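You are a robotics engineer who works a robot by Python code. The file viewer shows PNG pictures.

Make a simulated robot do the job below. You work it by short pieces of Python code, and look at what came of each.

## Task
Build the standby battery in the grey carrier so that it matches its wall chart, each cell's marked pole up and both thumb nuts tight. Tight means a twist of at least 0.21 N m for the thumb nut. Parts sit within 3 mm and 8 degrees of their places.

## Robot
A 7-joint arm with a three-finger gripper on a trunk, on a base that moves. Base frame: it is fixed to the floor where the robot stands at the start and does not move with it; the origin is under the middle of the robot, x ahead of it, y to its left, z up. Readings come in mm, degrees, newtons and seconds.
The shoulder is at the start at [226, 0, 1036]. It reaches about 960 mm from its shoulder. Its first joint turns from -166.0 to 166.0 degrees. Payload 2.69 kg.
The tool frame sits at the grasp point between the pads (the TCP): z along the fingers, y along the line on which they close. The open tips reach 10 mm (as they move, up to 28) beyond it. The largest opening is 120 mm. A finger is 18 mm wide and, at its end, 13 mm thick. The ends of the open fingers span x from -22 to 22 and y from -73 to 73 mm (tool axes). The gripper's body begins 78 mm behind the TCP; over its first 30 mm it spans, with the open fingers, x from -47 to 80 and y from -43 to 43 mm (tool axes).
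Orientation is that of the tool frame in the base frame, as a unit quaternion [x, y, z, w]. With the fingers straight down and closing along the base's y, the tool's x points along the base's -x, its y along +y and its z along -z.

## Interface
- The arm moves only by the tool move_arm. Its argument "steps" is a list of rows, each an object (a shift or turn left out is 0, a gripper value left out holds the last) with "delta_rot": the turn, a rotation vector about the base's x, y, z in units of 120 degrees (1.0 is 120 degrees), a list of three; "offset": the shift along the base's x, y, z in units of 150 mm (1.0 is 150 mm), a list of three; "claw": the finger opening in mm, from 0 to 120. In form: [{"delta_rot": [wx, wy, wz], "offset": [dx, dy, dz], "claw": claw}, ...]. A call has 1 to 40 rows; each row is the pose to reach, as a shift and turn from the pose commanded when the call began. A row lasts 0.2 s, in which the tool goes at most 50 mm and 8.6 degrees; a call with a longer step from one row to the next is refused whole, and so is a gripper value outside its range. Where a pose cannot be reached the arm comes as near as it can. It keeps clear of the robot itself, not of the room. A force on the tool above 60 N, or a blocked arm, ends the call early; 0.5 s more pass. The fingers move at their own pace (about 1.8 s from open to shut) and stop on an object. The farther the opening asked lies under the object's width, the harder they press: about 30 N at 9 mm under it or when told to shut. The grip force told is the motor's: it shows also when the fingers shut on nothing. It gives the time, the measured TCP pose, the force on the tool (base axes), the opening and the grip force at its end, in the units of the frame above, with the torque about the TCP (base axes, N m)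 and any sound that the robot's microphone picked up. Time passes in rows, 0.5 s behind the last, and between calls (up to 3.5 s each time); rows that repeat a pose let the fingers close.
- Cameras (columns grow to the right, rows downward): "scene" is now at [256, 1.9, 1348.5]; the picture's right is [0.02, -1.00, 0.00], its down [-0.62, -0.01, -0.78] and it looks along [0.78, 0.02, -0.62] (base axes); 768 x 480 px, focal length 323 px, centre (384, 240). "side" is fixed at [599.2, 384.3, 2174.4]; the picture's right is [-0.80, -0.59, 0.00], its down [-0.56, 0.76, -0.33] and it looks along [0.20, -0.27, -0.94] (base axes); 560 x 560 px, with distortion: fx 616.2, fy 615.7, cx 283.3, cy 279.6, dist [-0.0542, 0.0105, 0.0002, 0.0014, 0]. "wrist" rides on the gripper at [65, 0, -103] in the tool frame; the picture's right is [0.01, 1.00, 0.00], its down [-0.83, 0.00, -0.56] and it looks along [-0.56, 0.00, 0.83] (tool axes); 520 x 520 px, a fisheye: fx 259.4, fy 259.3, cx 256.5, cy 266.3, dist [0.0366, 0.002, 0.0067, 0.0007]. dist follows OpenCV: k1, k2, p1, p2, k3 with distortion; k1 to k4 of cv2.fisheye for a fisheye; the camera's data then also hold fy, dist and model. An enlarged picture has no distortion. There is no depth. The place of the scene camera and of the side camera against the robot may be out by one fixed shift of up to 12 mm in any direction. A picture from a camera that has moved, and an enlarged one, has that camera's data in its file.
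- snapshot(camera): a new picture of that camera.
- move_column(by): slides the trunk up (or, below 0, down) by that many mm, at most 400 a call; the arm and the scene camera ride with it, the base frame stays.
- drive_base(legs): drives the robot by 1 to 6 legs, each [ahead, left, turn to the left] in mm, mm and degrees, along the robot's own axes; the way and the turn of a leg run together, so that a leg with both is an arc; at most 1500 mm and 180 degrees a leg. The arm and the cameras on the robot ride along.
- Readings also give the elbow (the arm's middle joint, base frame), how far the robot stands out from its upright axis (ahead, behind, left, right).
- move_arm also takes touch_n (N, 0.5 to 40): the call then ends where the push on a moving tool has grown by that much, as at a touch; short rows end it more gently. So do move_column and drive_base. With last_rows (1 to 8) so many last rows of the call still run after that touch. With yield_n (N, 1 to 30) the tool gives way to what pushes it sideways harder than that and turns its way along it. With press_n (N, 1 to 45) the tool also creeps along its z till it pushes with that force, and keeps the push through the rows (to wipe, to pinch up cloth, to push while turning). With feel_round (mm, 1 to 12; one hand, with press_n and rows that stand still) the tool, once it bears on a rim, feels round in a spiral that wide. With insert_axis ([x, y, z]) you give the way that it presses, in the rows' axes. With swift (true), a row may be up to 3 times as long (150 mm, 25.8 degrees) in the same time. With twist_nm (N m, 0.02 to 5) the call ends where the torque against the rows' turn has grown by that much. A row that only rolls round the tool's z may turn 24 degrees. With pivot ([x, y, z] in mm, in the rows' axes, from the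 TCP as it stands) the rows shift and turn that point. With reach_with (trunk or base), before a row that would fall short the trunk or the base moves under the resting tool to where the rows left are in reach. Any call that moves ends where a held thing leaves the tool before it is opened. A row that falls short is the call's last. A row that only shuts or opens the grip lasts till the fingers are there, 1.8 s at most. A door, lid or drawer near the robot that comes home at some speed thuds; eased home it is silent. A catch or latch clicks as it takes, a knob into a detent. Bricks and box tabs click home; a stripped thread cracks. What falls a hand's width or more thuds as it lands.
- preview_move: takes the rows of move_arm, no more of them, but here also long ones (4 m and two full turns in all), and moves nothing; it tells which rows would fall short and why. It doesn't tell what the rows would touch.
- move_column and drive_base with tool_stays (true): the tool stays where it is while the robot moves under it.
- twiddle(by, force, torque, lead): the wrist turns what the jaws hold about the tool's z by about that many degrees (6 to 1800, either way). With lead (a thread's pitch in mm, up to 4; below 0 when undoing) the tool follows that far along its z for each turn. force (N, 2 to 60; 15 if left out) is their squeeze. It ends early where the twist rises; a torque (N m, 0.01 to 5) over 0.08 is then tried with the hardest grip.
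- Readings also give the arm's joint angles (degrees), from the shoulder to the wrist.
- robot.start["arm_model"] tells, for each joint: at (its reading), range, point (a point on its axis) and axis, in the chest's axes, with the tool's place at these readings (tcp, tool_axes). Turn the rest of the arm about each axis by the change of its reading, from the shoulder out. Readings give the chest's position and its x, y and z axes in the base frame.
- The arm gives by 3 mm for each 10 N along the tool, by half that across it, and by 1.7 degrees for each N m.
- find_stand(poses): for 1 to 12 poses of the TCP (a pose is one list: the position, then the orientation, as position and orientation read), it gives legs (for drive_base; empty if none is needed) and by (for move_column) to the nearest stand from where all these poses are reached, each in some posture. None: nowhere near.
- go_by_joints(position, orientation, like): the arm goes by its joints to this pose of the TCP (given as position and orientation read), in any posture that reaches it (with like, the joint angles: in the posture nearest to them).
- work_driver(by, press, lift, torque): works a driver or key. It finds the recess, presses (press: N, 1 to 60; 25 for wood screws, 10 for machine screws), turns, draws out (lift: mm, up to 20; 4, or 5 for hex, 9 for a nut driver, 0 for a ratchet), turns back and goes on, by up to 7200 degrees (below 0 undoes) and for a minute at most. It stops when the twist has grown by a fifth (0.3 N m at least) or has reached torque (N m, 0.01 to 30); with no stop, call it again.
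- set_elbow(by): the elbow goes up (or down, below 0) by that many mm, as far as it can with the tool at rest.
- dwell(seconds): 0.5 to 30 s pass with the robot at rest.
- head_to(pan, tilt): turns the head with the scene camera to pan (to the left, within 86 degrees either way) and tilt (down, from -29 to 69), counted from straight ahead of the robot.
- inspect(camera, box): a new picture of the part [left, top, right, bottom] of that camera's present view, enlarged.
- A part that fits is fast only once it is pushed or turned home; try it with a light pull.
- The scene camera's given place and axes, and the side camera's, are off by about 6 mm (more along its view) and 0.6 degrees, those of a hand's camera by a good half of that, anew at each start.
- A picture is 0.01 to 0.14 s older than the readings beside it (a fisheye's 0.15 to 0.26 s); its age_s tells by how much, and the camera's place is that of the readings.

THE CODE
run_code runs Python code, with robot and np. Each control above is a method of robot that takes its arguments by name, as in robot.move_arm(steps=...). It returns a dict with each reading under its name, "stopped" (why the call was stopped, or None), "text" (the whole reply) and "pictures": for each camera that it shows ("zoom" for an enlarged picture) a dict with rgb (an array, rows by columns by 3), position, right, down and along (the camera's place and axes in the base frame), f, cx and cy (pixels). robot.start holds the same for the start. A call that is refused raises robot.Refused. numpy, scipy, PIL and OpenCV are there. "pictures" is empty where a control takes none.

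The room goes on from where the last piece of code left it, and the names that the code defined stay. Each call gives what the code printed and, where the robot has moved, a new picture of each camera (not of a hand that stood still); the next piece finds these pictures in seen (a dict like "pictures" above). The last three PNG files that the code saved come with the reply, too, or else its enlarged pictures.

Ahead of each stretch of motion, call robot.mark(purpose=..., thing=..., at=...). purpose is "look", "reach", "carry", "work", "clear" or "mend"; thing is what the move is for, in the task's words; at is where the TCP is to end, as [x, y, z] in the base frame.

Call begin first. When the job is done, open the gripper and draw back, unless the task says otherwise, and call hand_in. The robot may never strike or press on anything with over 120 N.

Request:
begin()

```text
The code runs in /workdir/runs/start0.
time: 0.0
position: [530.5, -303.5, 1141.7]
orientation: [-0.001, 1.0, -0.001, 0.0]
force: [-0.1, -0.6, -1.0]
ft_torque: [-0.01, 0.0, -0.03]
finger_gap: 120.3
grasp_force: 0.0
joint angles: [-8.4, 115.6, 60.4, 92.5, -119.9, -115.2, -97.9]
elbow: [543.3, 16.5, 1205.9]
trunk travel left (down, up): [-613.0, 0.0]
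robot x, y, heading: [-1.8, 4.1, -0.0]
stands out: [619.0, 306.0, 306.0, 385.0]
chest position: [126.2, 0.8, 1036.3]
chest axes: [[1.0, 0.0, 0.0], [0.0, 1.0, 0.0], [0.0, 0.0, 1.0]]
head pan, tilt: [1.1, 38.6]
at 0 s; pictures: scene, wrist, side
```

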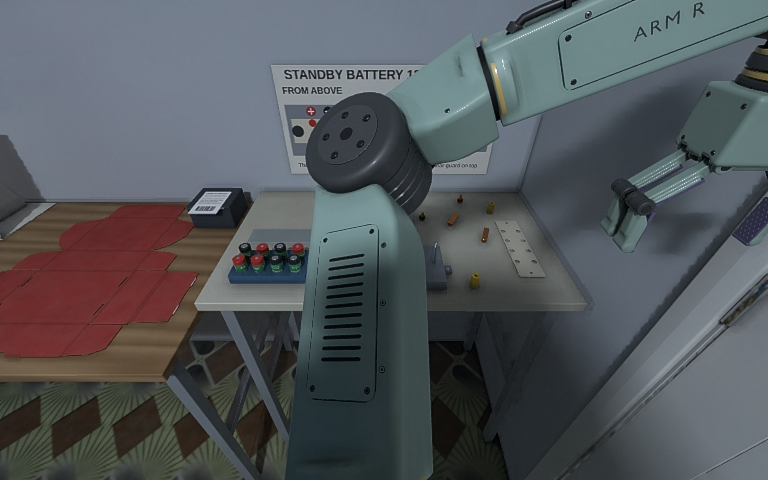

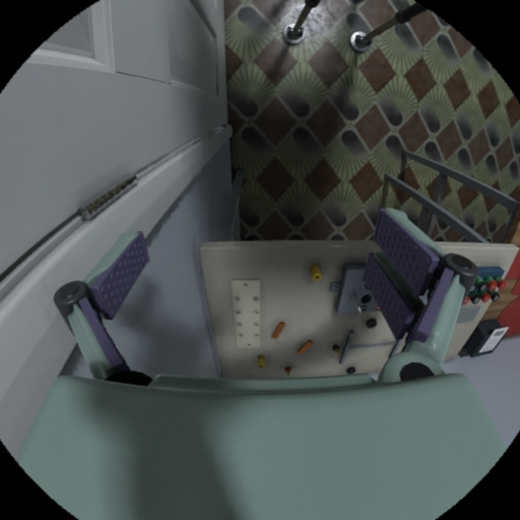

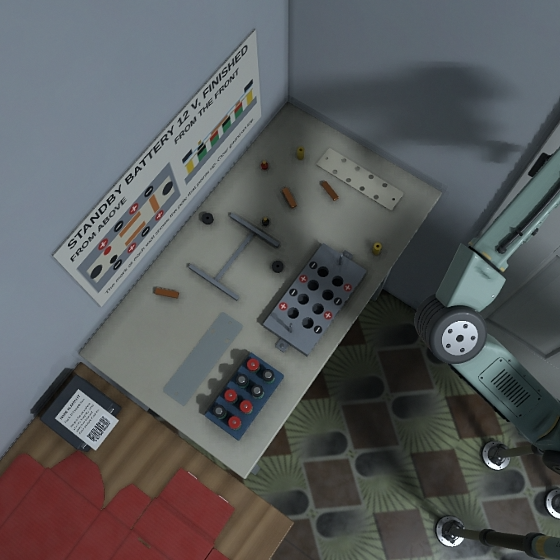

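```python
import numpy as np, cv2
from PIL import Image
print(robot.start.keys())
for k,v in robot.start.items():
    if k not in ('pictures','text'): print(k,v)
for k,p in robot.start['pictures'].items():
    print(k,{a:b for a,b in p.items() if a!='rgb'})
r=robot.inspect(camera='side',box=[50,150,210,310]); z1=r['pictures']['zoom']; print({a:b for a,b in z1.items() if a!='rgb'}, z1['rgb'].shape)
r=robot.inspect(camera='side',box=[150,30,310,190]); z2=r['pictures']['zoom']
r=robot.inspect(camera='side',box=[250,235,380,365]); z3=r['pictures']['zoom']
print(r['text'])
```

```text
dict_keys(['stopped', 'text', 'time', 'position', 'orientation', 'force', 'ft_torque', 'finger_gap', 'grasp_force', 'joint angles', 'elbow', 'trunk travel left (down, up)', 'robot x, y, heading', 'stands out', 'chest position', 'chest axes', 'head pan, tilt', 'pictures', 'arm_model'])
stopped None
time 0.0
position [530.5, -303.5, 1141.7]
orientation [-0.001, 1.0, -0.001, 0.0]
force [-0.1, -0.6, -1.0]
ft_torque [-0.01, 0.0, -0.03]
finger_gap 120.3
grasp_force 0.0
joint angles [-8.4, 115.6, 60.4, 92.5, -119.9, -115.2, -97.9]
elbow [543.3, 16.5, 1205.9]
trunk travel left (down, up) [-613.0, 0.0]
robot x, y, heading [-1.8, 4.1, -0.0]
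stands out [619.0, 306.0, 306.0, 385.0]
chest position [126.2, 0.8, 1036.3]
chest axes [[1.0, 0.0, 0.0], [0.0, 1.0, 0.0], [0.0, 0.0, 1.0]]
head pan, tilt [1.1, 38.6]
arm_model {'at': [-8.37, 115.57, 60.4, 92.54, -119.87, -115.16, -97.9], 'range': [[-164.0, 164.0], [-66.0, 124.0], [-147.0, 147.0], [2.0, 147.0], [-164.0, 164.0], [-115.0, 115.0], [-172.0, 172.0]], 'point': [[100.0, 0.0, 100.0], [100.0, 0.0, 0.0], [196.4, 14.2, 46.6], [418.3, 15.8, 171.1], [435.4, -84.2, 236.1], [405.0, -303.6, 340.4], [405.1, -303.7, 270.4]], 'axis': [[0.0, 0.0, -1.0], [0.1455, -0.9894, 0.0], [0.8925, 0.1312, 0.4316], [0.4432, -0.4341, -0.7843], [-0.1239, -0.8962, 0.426], [-0.9906, 0.1367, -0.0005], [0.0004, -0.001, -1.0]], 'slides': [False, False, False, False, False, False, False], 'tcp': [405.1, -303.8, 105.0], 'tool_axes': [[-1.0, -0.0008, -0.0004], [-0.0008, 1.0, -0.001], [0.0004, -0.001, -1.0]]}
scene {'position': array([ 256. ,    1.9, 1348.5]), 'right': array([ 0.0193, -0.9998,  0.    ]), 'down': array([-0.6232, -0.012 , -0.782 ]), 'along': array([ 0.7818,  0.0151, -0.6233]), 'f': 323.2, 'cx': 384.0, 'cy': 240.0, 'age_s': 0.037}
wrist {'position': array([ 466.1, -304.5, 1243.1]), 'right': array([-4.3e-03,  1.0e+00, -5.0e-04]), 'down': array([0.8308, 0.0038, 0.5565]), 'along': array([ 0.5565,  0.002 , -0.8308]), 'f': 259.4, 'cx': 256.5, 'cy': 266.3, 'fy': 259.3, 'dist': array([0.0366, 0.002 , 0.0067, 0.0007]), 'model': 'fisheye', 'age_s': 0.187}
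side {'position': array([ 599.2,  384.3, 2174.4]), 'right': array([-0.8037, -0.595 ,  0.    ]), 'down': array([-0.5614,  0.7582, -0.3317]), 'along': array([ 0.1974, -0.2666, -0.9434]), 'f': 616.2, 'cx': 283.3, 'cy': 279.6, 'fy': 615.7, 'dist': array([-0.0542,  0.0105,  0.0002,  0.0014,  0.    ]), 'model': 'radial', 'age_s': 0.039}
{'position': array([ 599.2,  384.3, 2174.4]), 'right': array([-0.8037, -0.595 ,  0.    ]), 'down': array([-0.5614,  0.7582, -0.3317]), 'along': array([ 0.1974, -0.2666, -0.9434]), 'f': 2120.4, 'cx': 812.4, 'cy': 452.9, 'age_s': 0.039} (560, 560, 3)
4.30 times; it has an f, cx and cy of its own
at 0 s; pictures: 002_zoom.png, 003_zoom.png, 004_zoom.png
```

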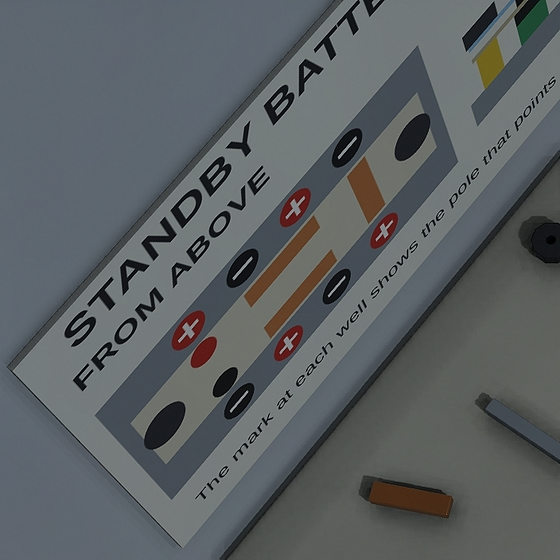

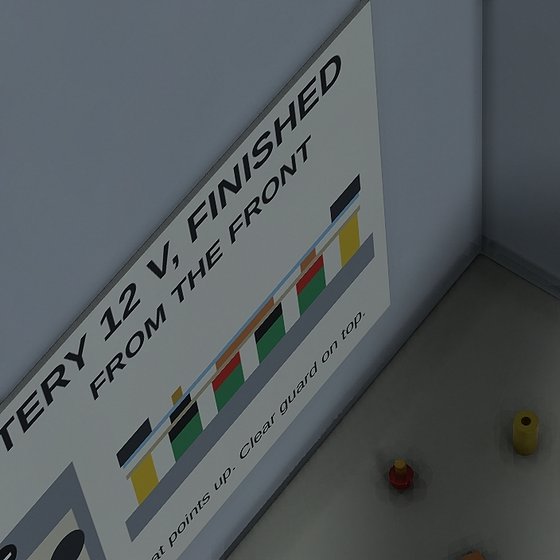

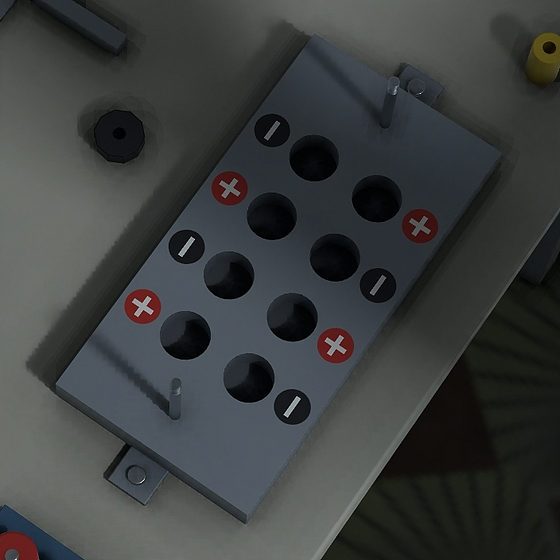

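```python
def Z(cam,box):
    r=robot.inspect(camera=cam,box=box); return r['pictures']['zoom']
def save(name,img,gain=1.0,gamma=1.0):
    a=np.clip((np.asarray(img).astype(float)/255*gain),0,1)**gamma*255
    Image.fromarray(a.astype(np.uint8)).save(name)
zt=Z('side',[195,345,290,440]); save('a.png',zt['rgb'],1.8)
zb=Z('side',[310,130,410,230]); save('b.png',zb['rgb'],1.8)
zh=Z('side',[180,195,295,310]); save('c.png',zh['rgb'],1.8)
```

```text
at 0 s; pictures: a.png, b.png, c.png
```

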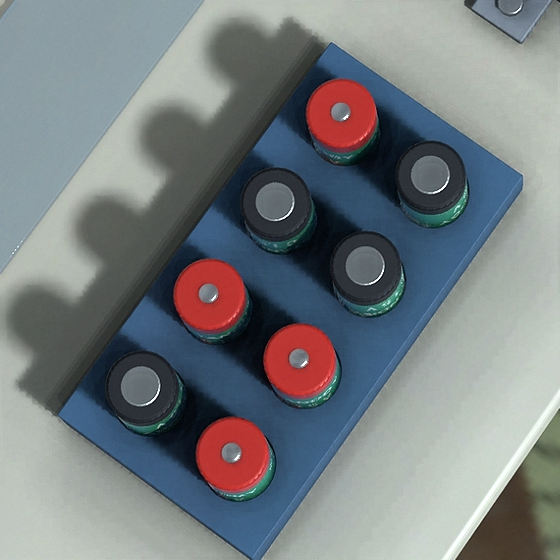

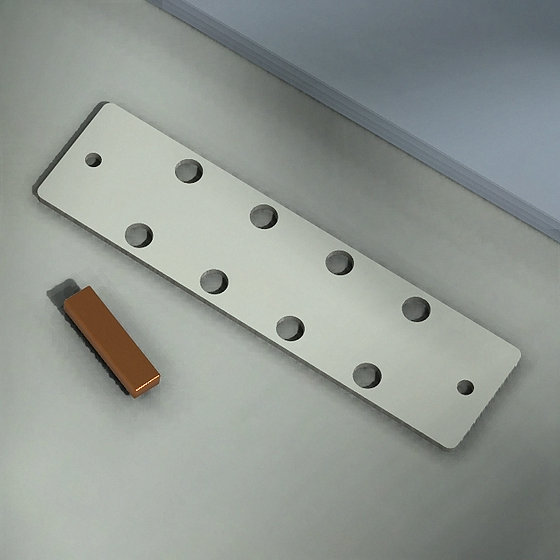

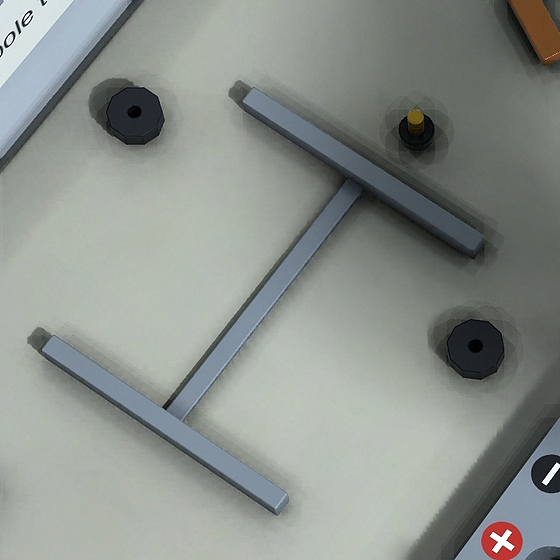

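```python
zg=Z('side',[150,300,260,410]); save('a.png',zg['rgb'],1.8)
zs=Z('side',[245,135,340,230]); save('b.png',zs['rgb'],1.8)
zq=Z('scene',[400,180,560,300]); save('c.png',zq['rgb'],1.6)
```

```text
at 0 s; pictures: a.png, b.png, c.png
```

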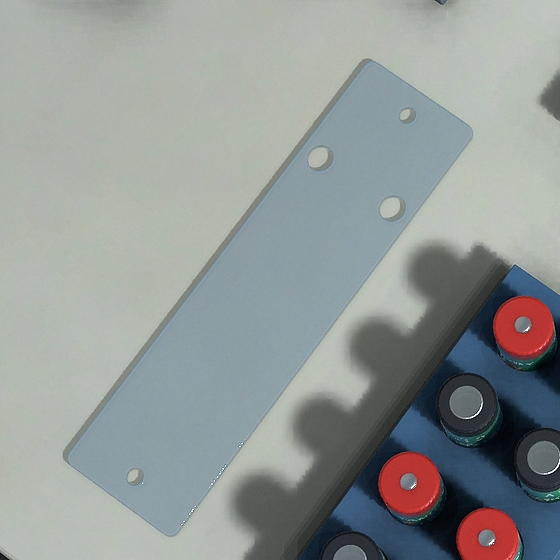

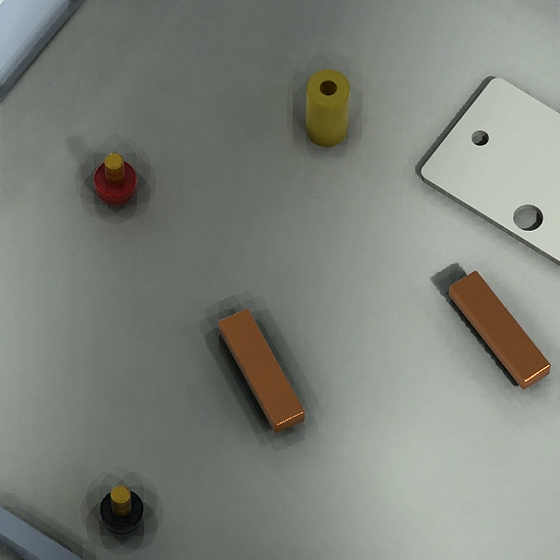

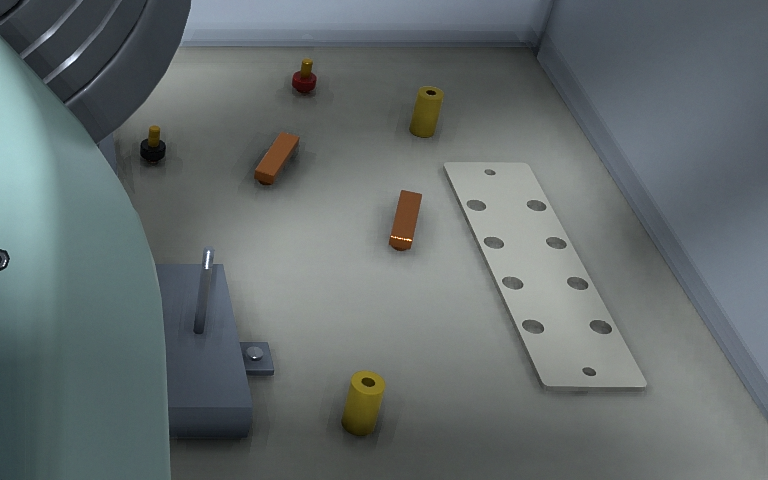

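```python
from scipy.spatial.transform import Rotation as Rot
from scipy.optimize import least_squares
def camR(p):
    M=np.array([p['right'],p['down'],p['along']],float)  # world->cam
    U,_,Vt=np.linalg.svd(M); return U@Vt
def ray(p,uv):
    uv=np.asarray(uv,float).reshape(-1,2)
    K=np.array([[p['f'],0,p['cx']],[0,p.get('fy',p['f']),p['cy']],[0,0,1.]])
    if p.get('model')=='fisheye':
        xd=(uv[:,0]-K[0,2])/K[0,0]; yd=(uv[:,1]-K[1,2])/K[1,1]
        td=np.hypot(xd,yd); t=td.copy(); k=p['dist']
        for _ in range(20):
            t=td/(1+k[0]*t**2+k[1]*t**4+k[2]*t**6+k[3]*t**8)
        s=np.sin(t)/np.maximum(td,1e-12)
        d=np.c_[xd*s,yd*s,np.cos(t)]
    elif p.get('model')=='radial':
        n=cv2.undistortPoints(uv.reshape(-1,1,2),K,np.array(p['dist'])).reshape(-1,2); d=np.c_[n,np.ones(len(n))]
    else:
        d=np.c_[(uv[:,0]-K[0,2])/K[0,0],(uv[:,1]-K[1,2])/K[1,1],np.ones(len(uv))]
    d=d/np.linalg.norm(d,axis=1,keepdims=True)
    return d@camR(p)
def proj(p,P):
    P=np.asarray(P,float).reshape(-1,3)
    c=(P-np.array(p['position']))@camR(p).T
    fx=p['f']; fy=p.get('fy',fx)
    if p.get('model')=='fisheye':
        r=np.hypot(c[:,0],c[:,1]); t=np.arctan2(r,c[:,2]); k=p['dist']
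        td=t*(1+k[0]*t**2+k[1]*t**4+k[2]*t**6+k[3]*t**8)
        x=c[:,0]/np.maximum(r,1e-12)*td; y=c[:,1]/np.maximum(r,1e-12)*td
    else:
        x=c[:,0]/c[:,2]; y=c[:,1]/c[:,2]
        if p.get('model')=='radial':
            k1,k2,p1,p2,k3=p['dist']; r2=x*x+y*y; s=1+k1*r2+k2*r2**2+k3*r2**3
            x,y=x*s+2*p1*x*y+p2*(r2+2*x*x), y*s+p1*(r2+2*y*y)+2*p2*x*y
    return np.c_[x*fx+p['cx'],y*fy+p['cy']]
def onz(p,uv,z):
    d=ray(p,uv); o=np.array(p['position'],float); t=(z-o[2])/d[:,2]; return o+d*t[:,None]
def tri(obs):
    A=np.zeros((3,3)); b=np.zeros(3); L=[]
    for p,uv in obs:
        d=ray(p,uv)[0]; o=np.array(p['position'],float); M=np.eye(3)-np.outer(d,d); A+=M; b+=M@o; L.append((M,o))
    X=np.linalg.solve(A,b); return X,[round(float(np.linalg.norm(M@(X-o))),1) for M,o in L]
np.set_printoptions(precision=1,suppress=True,linewidth=150)
for n,a,b in [('board hole far',(zq,(490,172)),(zb,(93,160))),('board hole near',(zq,(589,371)),(zb,(465,387))),
  ('spacer far top',(zq,(431,92)),(zs,(328,88))),('red top',(zq,(307,61)),(zs,(114,161))),('black top',(zq,(154,129)),(zs,(121,494))),
  ('spacer near top',(zq,(368,381)),(z3,(549,47))),('stud R top',(zq,(208,251)),(z3,(394,82))),('stud R base',(zq,(199,331)),(z3,(385,125))),('bolt',(zq,(255,353)),(z3,(417,88)))]:
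    print(n,*tri([a,b]))
zc=Z('scene',[220,215,320,295]); save('c.png',zc['rgb'],1.6)
print({a:b for a,b in zc.items() if a!='rgb'},zc['rgb'].shape)
```

```text
board hole far [ 984.1 -318.2  832.1] [1.8, 1.8]
board hole near [ 788.5 -320.5  833.9] [0.9, 0.9]
spacer far top [1040.7 -285.4  860.4] [2.0, 2.0]
red top [1094.5 -208.2  852.7] [2.1, 2.1]
black top [1000.4  -88.   853.4] [1.8, 1.8]
spacer near top [ 748.1 -182.5  863.3] [1.0, 1.0]
stud R top [795.9 -98.1 911.8] [1.1, 1.1]
stud R base [794.8 -97.9 854.2] [2.0, 2.0]
bolt [ 795.5 -131.7  837.3] [1.7, 1.7]
{'position': array([ 256. ,    1.9, 1348.5]), 'right': array([ 0., -1.,  0.]), 'down': array([-0.6, -0. , -0.8]), 'along': array([ 0.8,  0. , -0.6]), 'f': 1939.4, 'cx': 1068.0, 'cy': 150.0, 'age_s': 0.037} (480, 768, 3)
at 0 s; pictures: c.png
```

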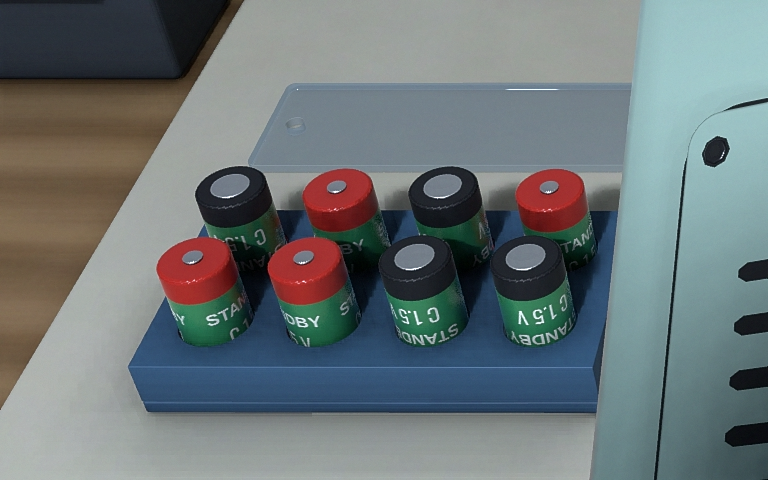

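```python
cells_side={'f0':(140,385),'f1':(208,293),'f2':(275,201),'f3':(340,111),'n0':(231,452),'n1':(298,358),'n2':(365,265),'n3':(430,174)}
cells_sc={'f0':(229,185),'f1':(336,187),'f2':(442,185),'f3':(549,187),'n0':(192,257),'n1':(304,257),'n2':(414,255),'n3':(526,255)}
for k in cells_side: print(k,*tri([(zt,cells_side[k]),(zc,cells_sc[k])]))
print('guard hole',*tri([(zg,(135,476)),(zc,(295,124))]))
print('tray corner',*tri([(zt,(255,558)),(zc,(129,367))]))
wells_px={'f0':(185,335),'f1':(229,275),'f2':(271,216),'f3':(314,158),'n0':(249,378),'n1':(292,317),'n2':(335,257),'n3':(377,198)}
for k,v in wells_px.items(): print('well',k,onz(z3,v,854))
print('studL',onz(z3,(175,415),854))
print('guard',onz(zg,[(135,476),(407,115),(320,157),(392,207),(63,457),(366,57),(475,132),(175,538)],833))
print('board',onz(zb,[(93,160),(465,387),(189,171),(264,216),(340,262),(416,309),(139,235),(214,281),(290,328),(367,376),(105,100),(523,352),(453,450),(35,194)],833))
print('H',onz(zh,[(248,94),(480,245),(47,342),(283,502)],840))
print('nuts',onz(zh,[(134,112),(475,346)],842))
S0=robot.start['pictures']['side']
print('table',onz(S0,[(289,102),(445,193),(246,478),(80,356)],830))
# ortho map
def ortho(p,z,x0,x1,y0,y1,s):
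    xs=np.arange(x1,x0,-1/s); ys=np.arange(y1,y0,-1/s)
    X,Y=np.meshgrid(xs,ys,indexing='ij'); uv=proj(p,np.c_[X.ravel(),Y.ravel(),np.full(X.size,z)]).astype(np.float32)
    return cv2.remap(p['rgb'],uv[:,0].reshape(X.shape),uv[:,1].reshape(X.shape),cv2.INTER_CUBIC)
save('a.png',ortho(S0,832,600,1200,-480,500,1),1.7)
# chart on wall
wall=onz(S0,[(289,102),(80,356)],830); print(wall)
def wallimg(p,x,y0,y1,z0,z1,s):
    zs_=np.arange(z1,z0,-1/s); ys=np.arange(y1,y0,-1/s)
    Zz,Y=np.meshgrid(zs_,ys,indexing='ij'); uv=proj(p,np.c_[np.full(Y.size,x),Y.ravel(),Zz.ravel()]).astype(np.float32)
    return cv2.remap(p['rgb'],uv[:,0].reshape(Y.shape),uv[:,1].reshape(Y.shape),cv2.INTER_CUBIC)
save('b.png',wallimg(z1,1135,-20,340,860,1230,2.5),2)
save('c.png',wallimg(z2,1135,-330,30,860,1230,2.5),2)
```

```text
f0 [807.2 328.5 885.9] [2.7, 2.7]
f1 [807.9 288.7 885. ] [2.7, 2.7]
f2 [808.6 248.7 886.1] [2.6, 2.6]
f3 [809.7 208.9 885. ] [2.4, 2.4]
n0 [767.2 327.7 885.5] [2.8, 2.8]
n1 [768.2 287.8 885.3] [2.8, 2.8]
n2 [768.7 247.8 886.6] [2.6, 2.6]
n3 [769.6 207.9 886.5] [2.6, 2.6]
guard hole [912.2 352.5 832.8] [3.2, 3.2]
tray corner [741.9 350.1 854.6] [3.3, 3.3]
well f0 [[811.3  61.6 854. ]]
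well f1 [[812.1  21.6 854. ]]
well f2 [[813.5 -18.  854. ]]
well f3 [[814. -58. 854.]]
well n0 [[771.2  60.6 854. ]]
well n1 [[772.4  20.6 854. ]]
well n2 [[773.3 -19.5 854. ]]
well n3 [[774.3 -59.5 854. ]]
studL [[790.2  99.1 854. ]]
guard [[910.2 355.2 833. ]
 [915.5 159.8 833. ]
 [934.6 198.  833. ]
 [894.8 196.8 833. ]
 [940.3 367.3 833. ]
 [946.9 149.6 833. ]
 [886.3 148.  833. ]
 [879.7 365.2 833. ]]
board [[ 983.8 -315.7  833. ]
 [ 788.7 -320.   833. ]
 [ 946.2 -336.6  833. ]
 [ 906.5 -337.7  833. ]
 [ 866.6 -338.7  833. ]
 [ 826.8 -339.2  833. ]
 [ 945.6 -296.9  833. ]
 [ 905.9 -297.8  833. ]
 [ 866.1 -298.5  833. ]
 [ 825.9 -299.1  833. ]
 [ 997.1 -344.   833. ]
 [ 777.6 -349.4  833. ]
 [ 776.3 -291.5  833. ]
 [ 994.6 -286.3  833. ]]
H [[1077.7  -51.4  840. ]
 [ 938.1  -54.9  840. ]
 [1074.3  108.2  840. ]
 [ 934.5  104.4  840. ]]
nuts [[1115.9   -9.9  842. ]
 [ 908.4  -11.1  842. ]]
table [[1158.8 -396.   830. ]
 [ 696.7 -411.1  830. ]
 [ 681.7  404.1  830. ]
 [1137.8  419.9  830. ]]
[[1158.8 -396.   830. ]
 [1137.8  419.9  830. ]]
at 0 s; pictures: a.png, b.png, c.png
```

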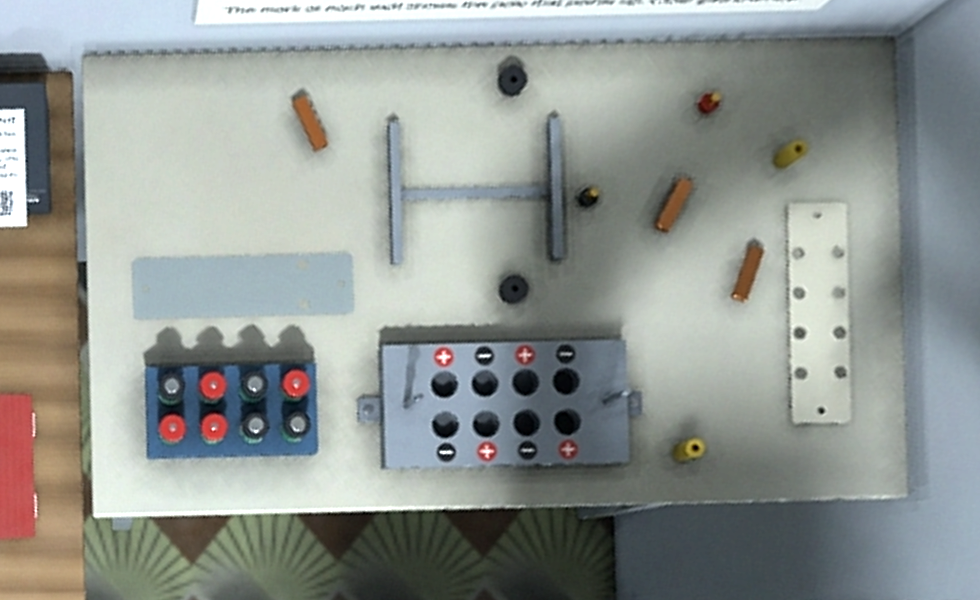

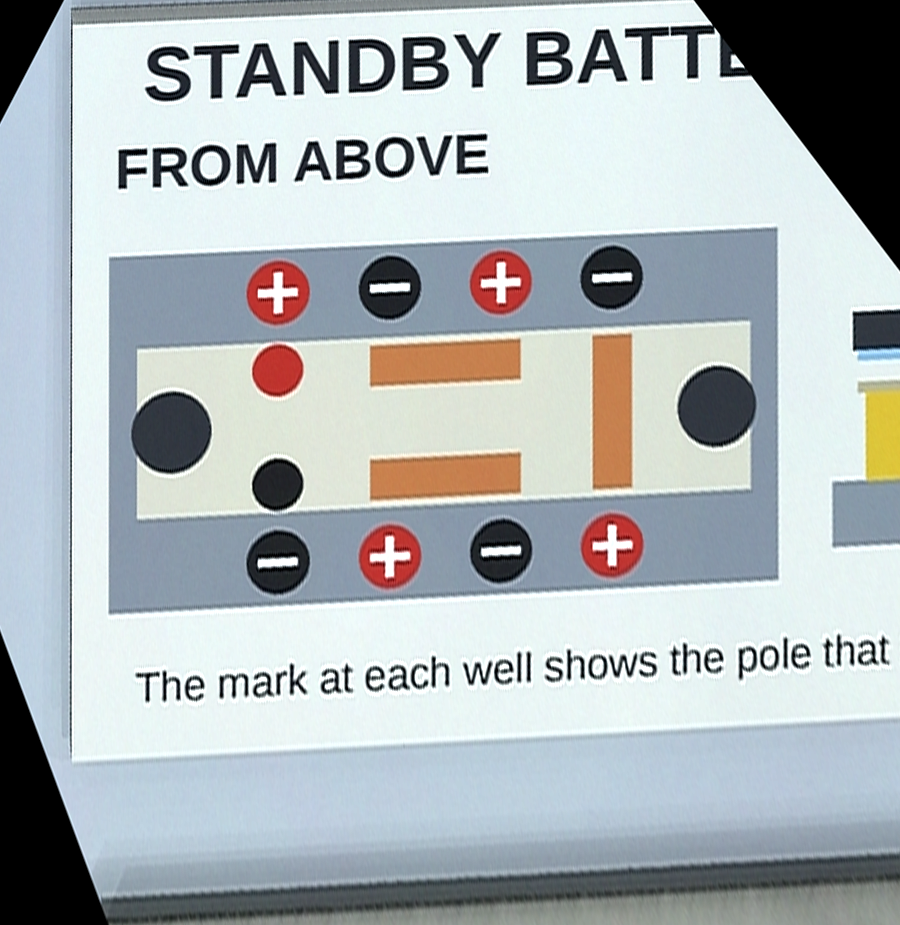

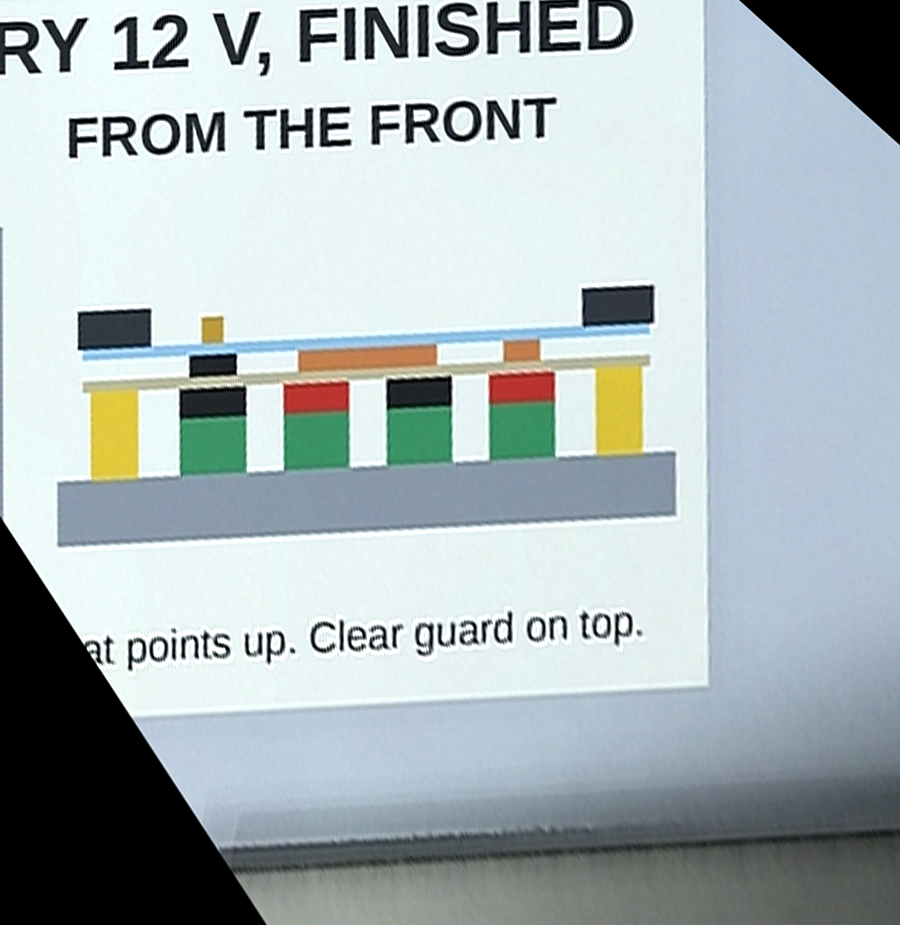

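```python
zA=Z('scene',[240,50,400,200]); save('a.png',zA['rgb'],1.3)
zB=Z('scene',[590,60,768,260]); save('b.png',zB['rgb'],1.5)
zC=Z('side',[400,130,560,380]); save('c.png',zC['rgb'],1.8)
print(zA['rgb'].shape,zB['rgb'].shape,zC['rgb'].shape)
```

```text
(480, 768, 3) (480, 768, 3) (560, 560, 3)
at 0 s; pictures: a.png, b.png, c.png
```

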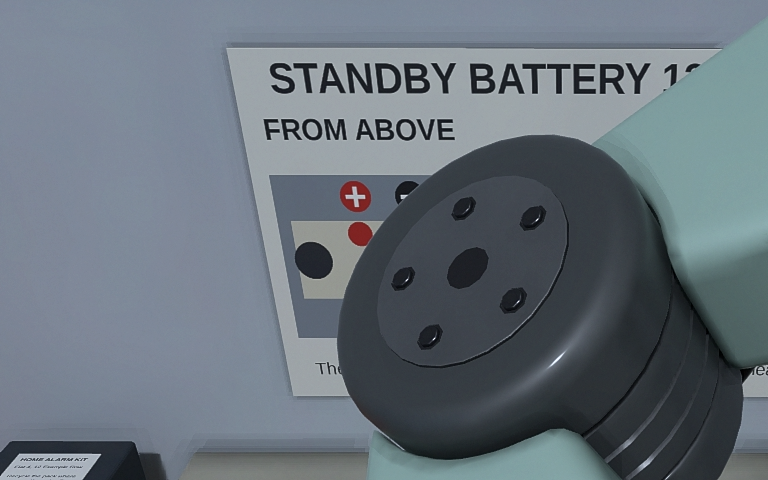

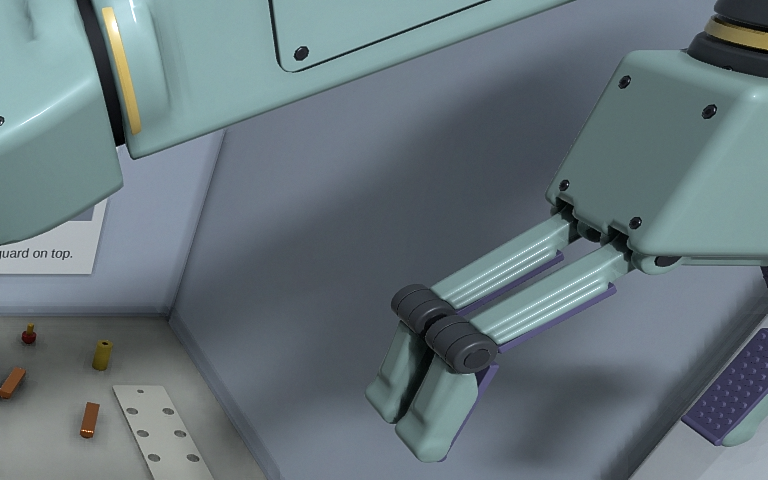

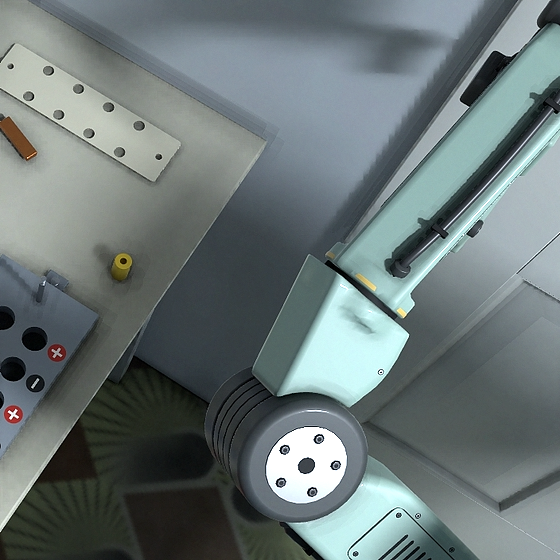

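```python
print('chart TL',*tri([(zA,(226,47)),(z1,(9,367))]))
print('chart BL',*tri([(zA,(293,396)),(z1,(181,546))]))
print('chart BR',*tri([(zB,(92,273)),(z2,(390,306))]))
print('table BR',*tri([(zB,(168,318)),(z2,(481,254))]))
print('wall corner up',*tri([(zB,(226,130)),(z2,(481,100))]))
# corner line in side picture
for uv in [(481,10),(481,100),(481,230)]:
    d=ray(z2,uv)[0]; print(d/np.hypot(d[0],d[1])*1000)
d=ray(zB,(226,130))[0]; d2=ray(zB,(172,305))[0]
print(np.degrees(np.arctan2(d[1],d[0])),np.degrees(np.arctan2(d2[1],d2[0])))
o1=np.array(zB['position'][:2]); o2=np.array(z2['position'][:2]); ds=ray(z2,(481,100))[0][:2]
t=np.linalg.solve(np.c_[d[:2],-ds],o2-o1); print('room corner',o1+t[0]*d[:2])
# finger: plane x = tcp-22
def onplane(p,uv,P0,n):
    d=ray(p,uv); o=np.array(p['position'],float); n=np.array(n,float); t=((np.array(P0)-o)@n)/(d@n); return o+d*t[:,None]
T=np.array(robot.start['position'])
print(onplane(zB,[(477,358),(445,460),(657,263),(498,366),(420,460)],T+[-22,0,0],[1,0,0])-T)
print(onplane(zB,[(547,198),(615,55),(640,255),(740,95)],T+[0,43,0],[0,1,0])-T)
zW=Z('wrist',[300,170,500,400]); save('a.png',zW['rgb'],1.8)
zW2=Z('wrist',[30,190,230,400]); save('b.png',zW2['rgb'],1.8)
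```

```text
chart TL [1157.7  305.9 1186.4] [2.3, 2.3]
chart BL [1154.3  306.4  887.1] [2.8, 2.8]
chart BR [1164.3 -291.5  887.8] [3.4, 3.4]
table BR [1165.5 -404.2  822.3] [4.4, 4.4]
wall corner up [1128.5 -373.  1071.2] [21.9, 21.9]
[  587.   -809.6 -1132.3]
[  586.6  -809.9 -1220.6]
[  585.8  -810.5 -1368.5]
-24.420914182171927 -24.290697624264197
room corner [1180.  -417.6]
[[-22.   70.7  45.1]
 [-22.   58.6  -5.7]
 [-22.   28.9  84.8]
 [-22.   61.   41.6]
 [-22.   68.9  -5.9]]
[[ 18.5  43.   91.8]
 [ 24.2  43.  141. ]
 [-28.1  43.   90.6]
 [-25.2  43.  141. ]]
at 0 s; pictures: a.png, b.png
```

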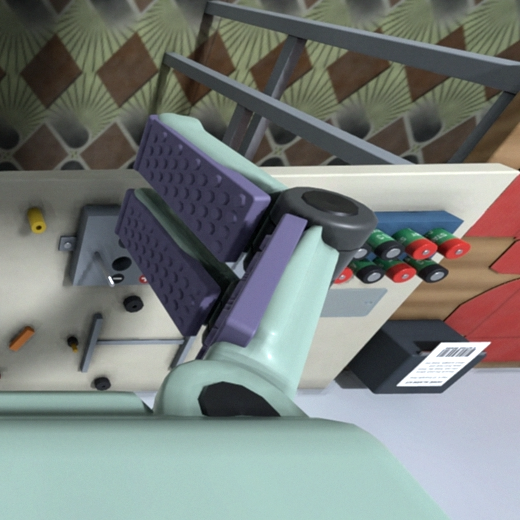

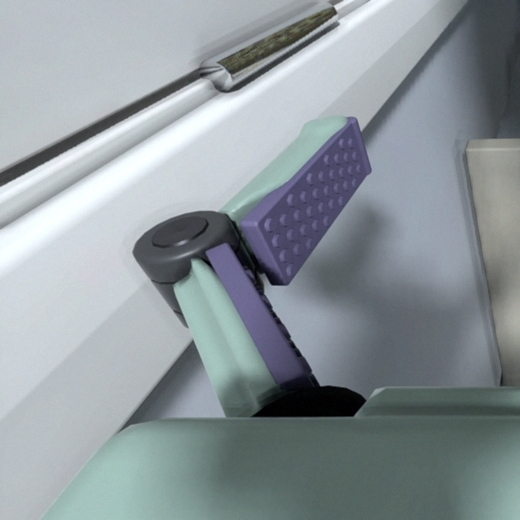

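```python
R0=np.diag([-1.,1,-1])
def ori(psi,tilt=0,tdir=0):
    # psi: yaw about base z; tilt: top of the hand leans toward the robot (-x) by tilt degrees
    return (Rot.from_euler('y',-tilt,degrees=True)*Rot.from_euler('z',psi,degrees=True)).as_matrix()@R0
def quat(R): return [float(v) for v in Rot.from_matrix(R).as_quat()]
def pose(p,psi,tilt=0): return [float(v) for v in p]+quat(ori(psi,tilt))
print(ori(0,10)[:,2])
poses=[pose((767,328,960),45),pose((773,-59,960),45),pose((1040,-285,940),0),pose((748,-182,870),0),pose((886,-318,858),0),pose((1094,-208,930),0),pose((1075,170,930),20),pose((1116,-10,930),0,10),pose((913,257,858),90),pose((792,0,990),-90),pose((792,0,990),90)]
print(robot.find_stand(poses=poses))
```

```text
[ 0.2  0.  -1. ]
{'stopped': None, 'text': 'legs: [[375.0, 0.0, 0.0]]\nby: -100.0', 'legs': [[375.0, 0.0, 0.0]], 'by': -100.0, 'pictures': {}}
at 0 s; pictures: scene, wrist, side
```

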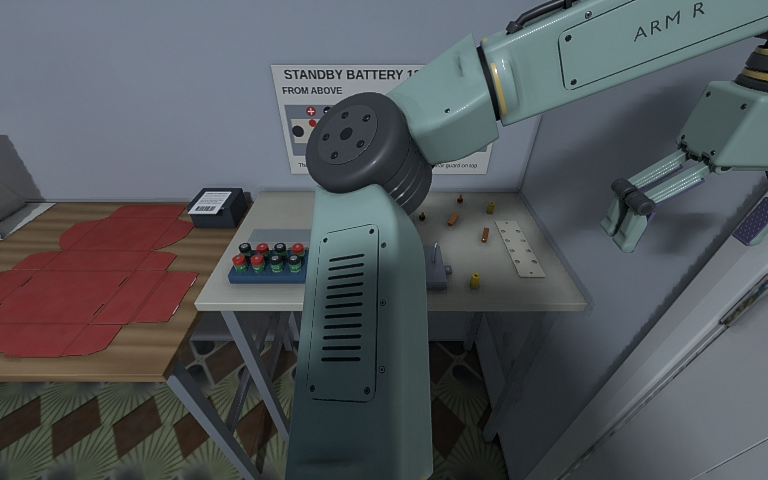

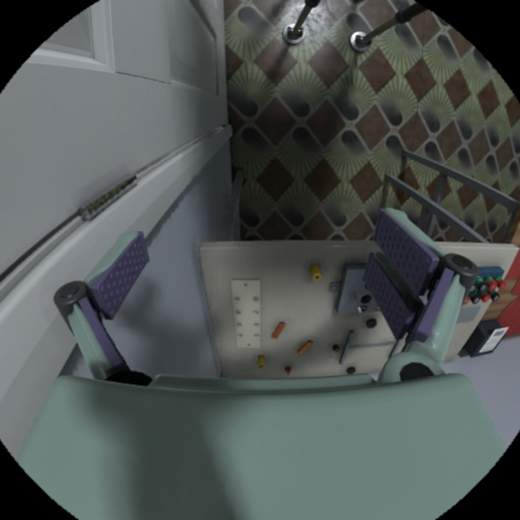

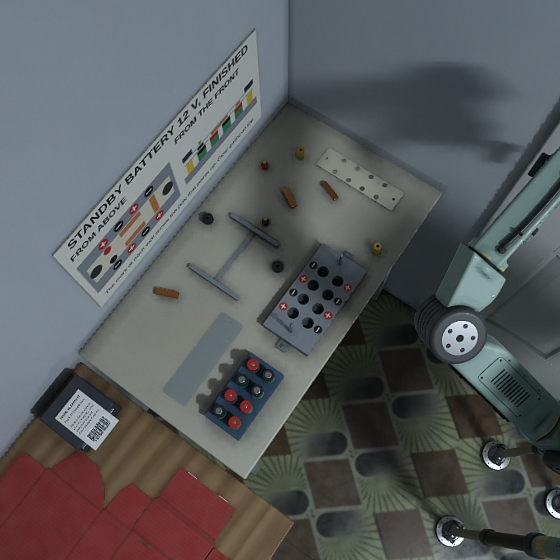

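```python
cur_p=np.array(robot.start['position']); cur_R=R0.copy()
def prev(seq,shift=(0,0,0),p0=None,Rs=None):
    p0=cur_p if p0 is None else p0; Rs=cur_R if Rs is None else Rs
    rows=[]
    for p,psi,*t in seq:
        R=ori(psi,*t)
        rows.append({'offset':[float(v) for v in (np.array(p)-np.array(shift)-p0)/150],'delta_rot':[float(v) for v in np.degrees(Rot.from_matrix(R@Rs.T).as_rotvec())/120]})
    try: return robot.preview_move(steps=rows)['text']
    except robot.Refused as e: return 'REFUSED '+str(e)
for d in (220,260,300):
    print('== d',d)
    print(prev([((800,0,1020),20),((767,328,960),45),((767,328,900),45),((773,-59,960),45),((773,-59,900),45),((807,328,900),-45),((813,-59,950),-45)],(d,20,0)))
    print(prev([((748,-182,870),0),((792,-98,990),0),((1040,-285,940),0),((886,-318,858),0),((792,0,990),90),((1094,-208,930),0),((1075,170,930),20),((1116,-10,930),0,10),((913,257,858),90),((850,100,990),0),((792,0,990),-90)],(d,20,0)))
```

```text
== d 220
every row is in reach
every row is in reach
== d 260
every row is in reach
every row is in reach
== d 300
every row is in reach
every row is in reach
at 0 s; pictures: scene, wrist, side
```

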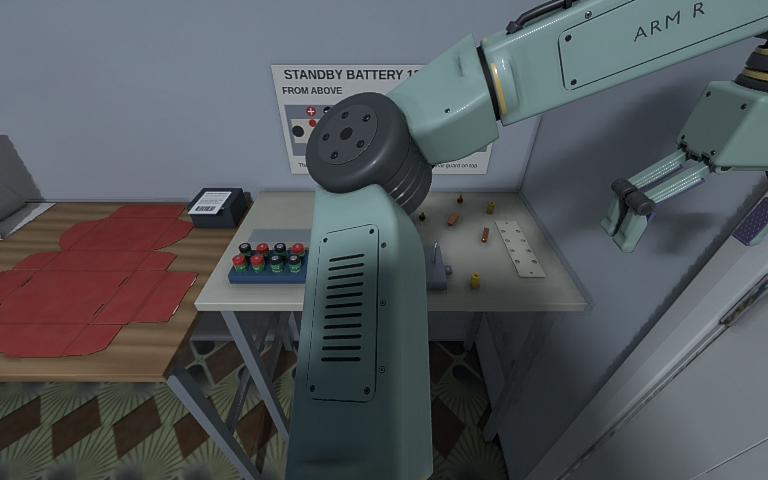

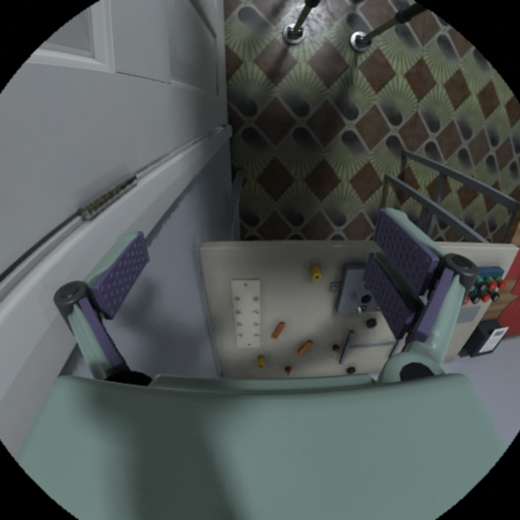

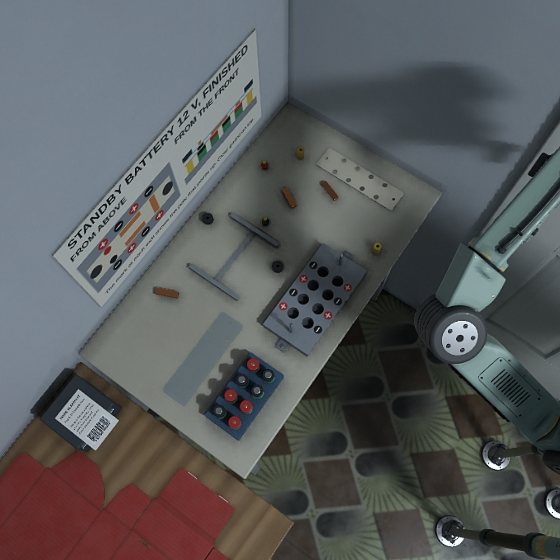

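```python
robot.mark(purpose='reach',thing='cells in the tray',at=[790,-283,1142])
r=robot.drive_base(legs=[[260,20,0]])
print(r['text'])
last=r
```

```text
time: 2.2
position: [793.9, -281.4, 1140.7]
orientation: [-0.003, 1.0, -0.001, 0.0]
force: [0.2, -0.4, -1.4]
ft_torque: [0.01, 0.02, -0.01]
finger_gap: 120.3
grasp_force: 0.1
joint angles: [-8.4, 115.6, 60.4, 92.5, -119.9, -115.2, -97.9]
elbow: [805.6, 38.2, 1207.1]
trunk travel left (down, up): [-613.0, 0.0]
robot x, y, heading: [263.0, 19.0, 0.4]
stands out: [619.0, 306.0, 306.0, 385.0]
chest position: [387.8, 21.9, 1034.8]
chest axes: [[1.0, 0.0046, -0.0003], [-0.0046, 1.0, 0.0001], [0.0003, -0.0001, 1.0]]
head pan, tilt: [1.1, 38.6]
at 2 s; pictures: scene, wrist, side
```

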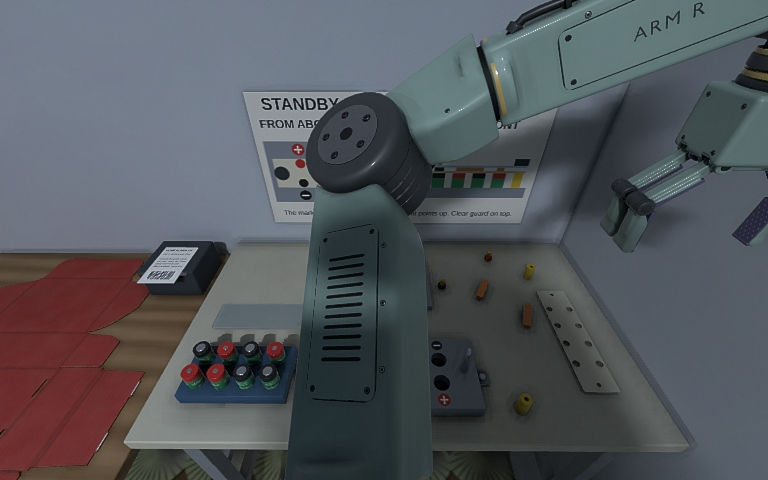

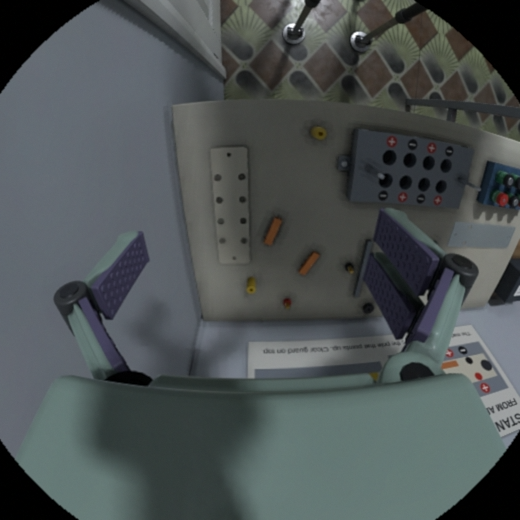

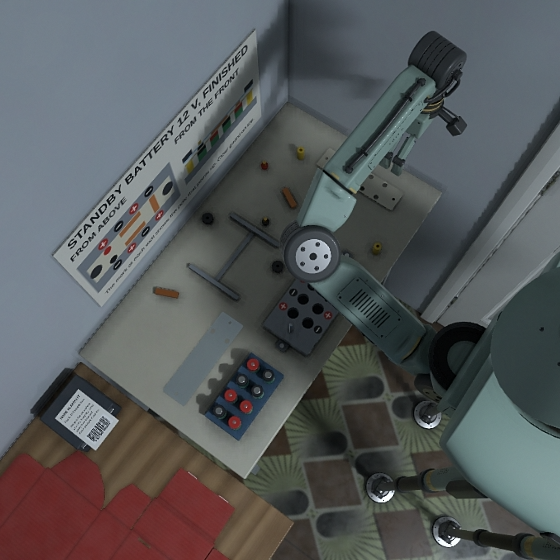

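```python
np.set_printoptions(precision=2,suppress=True,linewidth=150)
def tcpof(r): return np.array(r['position'],float), Rot.from_quat(r['orientation']).as_matrix()
def he(r,p):
    t,R=tcpof(r); return R.T@(np.array(p['position'])-t), Rot.from_matrix(R.T@camR(p).T).as_rotvec()*180/np.pi
print(he(robot.start,robot.start['pictures']['wrist']))
print(he(last,seen['wrist']))
r=robot.snapshot(camera='wrist'); print(r.keys()); print(he(last,r['pictures']['wrist']))
VIEWS=[]
def zoomat(P,half,cam='wrist',base=None,minpx=43):
    base=base if base is not None else robot.snapshot(camera=cam)['pictures'][cam]
    P=np.array(P,float); c=proj(base,P)[0]
    h=max(minpx,half*base['f']/np.linalg.norm(P-base['position'])*1.1)
    H,W=base['rgb'].shape[:2]
    box=[int(max(0,c[0]-h)),int(max(0,c[1]-h)),int(min(W,c[0]+h)),int(min(H,c[1]+h))]
    return Z(cam,box)
w=r['pictures']['wrist']
V1={'r':last,'w':w}
V1['board']=zoomat((886,-318,833),115,base=w); V1['carrier']=zoomat((792,0,854),130,base=w); V1['small']=zoomat((1010,-190,840),130,base=w)
print({a:b for a,b in V1['carrier'].items() if a!='rgb'})
save('a.png',V1['board']['rgb'],1.7); save('b.png',V1['carrier']['rgb'],1.9); save('c.png',V1['small']['rgb'],1.9)
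```

```text
(array([  64.4 ,   -1.07, -101.4 ]), array([-26.58, -26.39,  87.04]))
(array([  66.3 ,   -0.61, -102.5 ]), array([-26.54, -26.31,  86.99]))
dict_keys(['stopped', 'text', 'taken', 'pictures'])
(array([  66.3 ,   -0.61, -102.5 ]), array([-26.54, -26.31,  86.99]))
{'position': array([ 727.6, -282.2, 1243.2]), 'right': array([-0.01,  1.  , -0.  ]), 'down': array([0.83, 0.01, 0.56]), 'along': array([ 0.56,  0.  , -0.83]), 'f': 433.2, 'cx': -159.3, 'cy': 518.2, 'age_s': 0.204}
at 2 s; pictures: a.png, b.png, c.png
```

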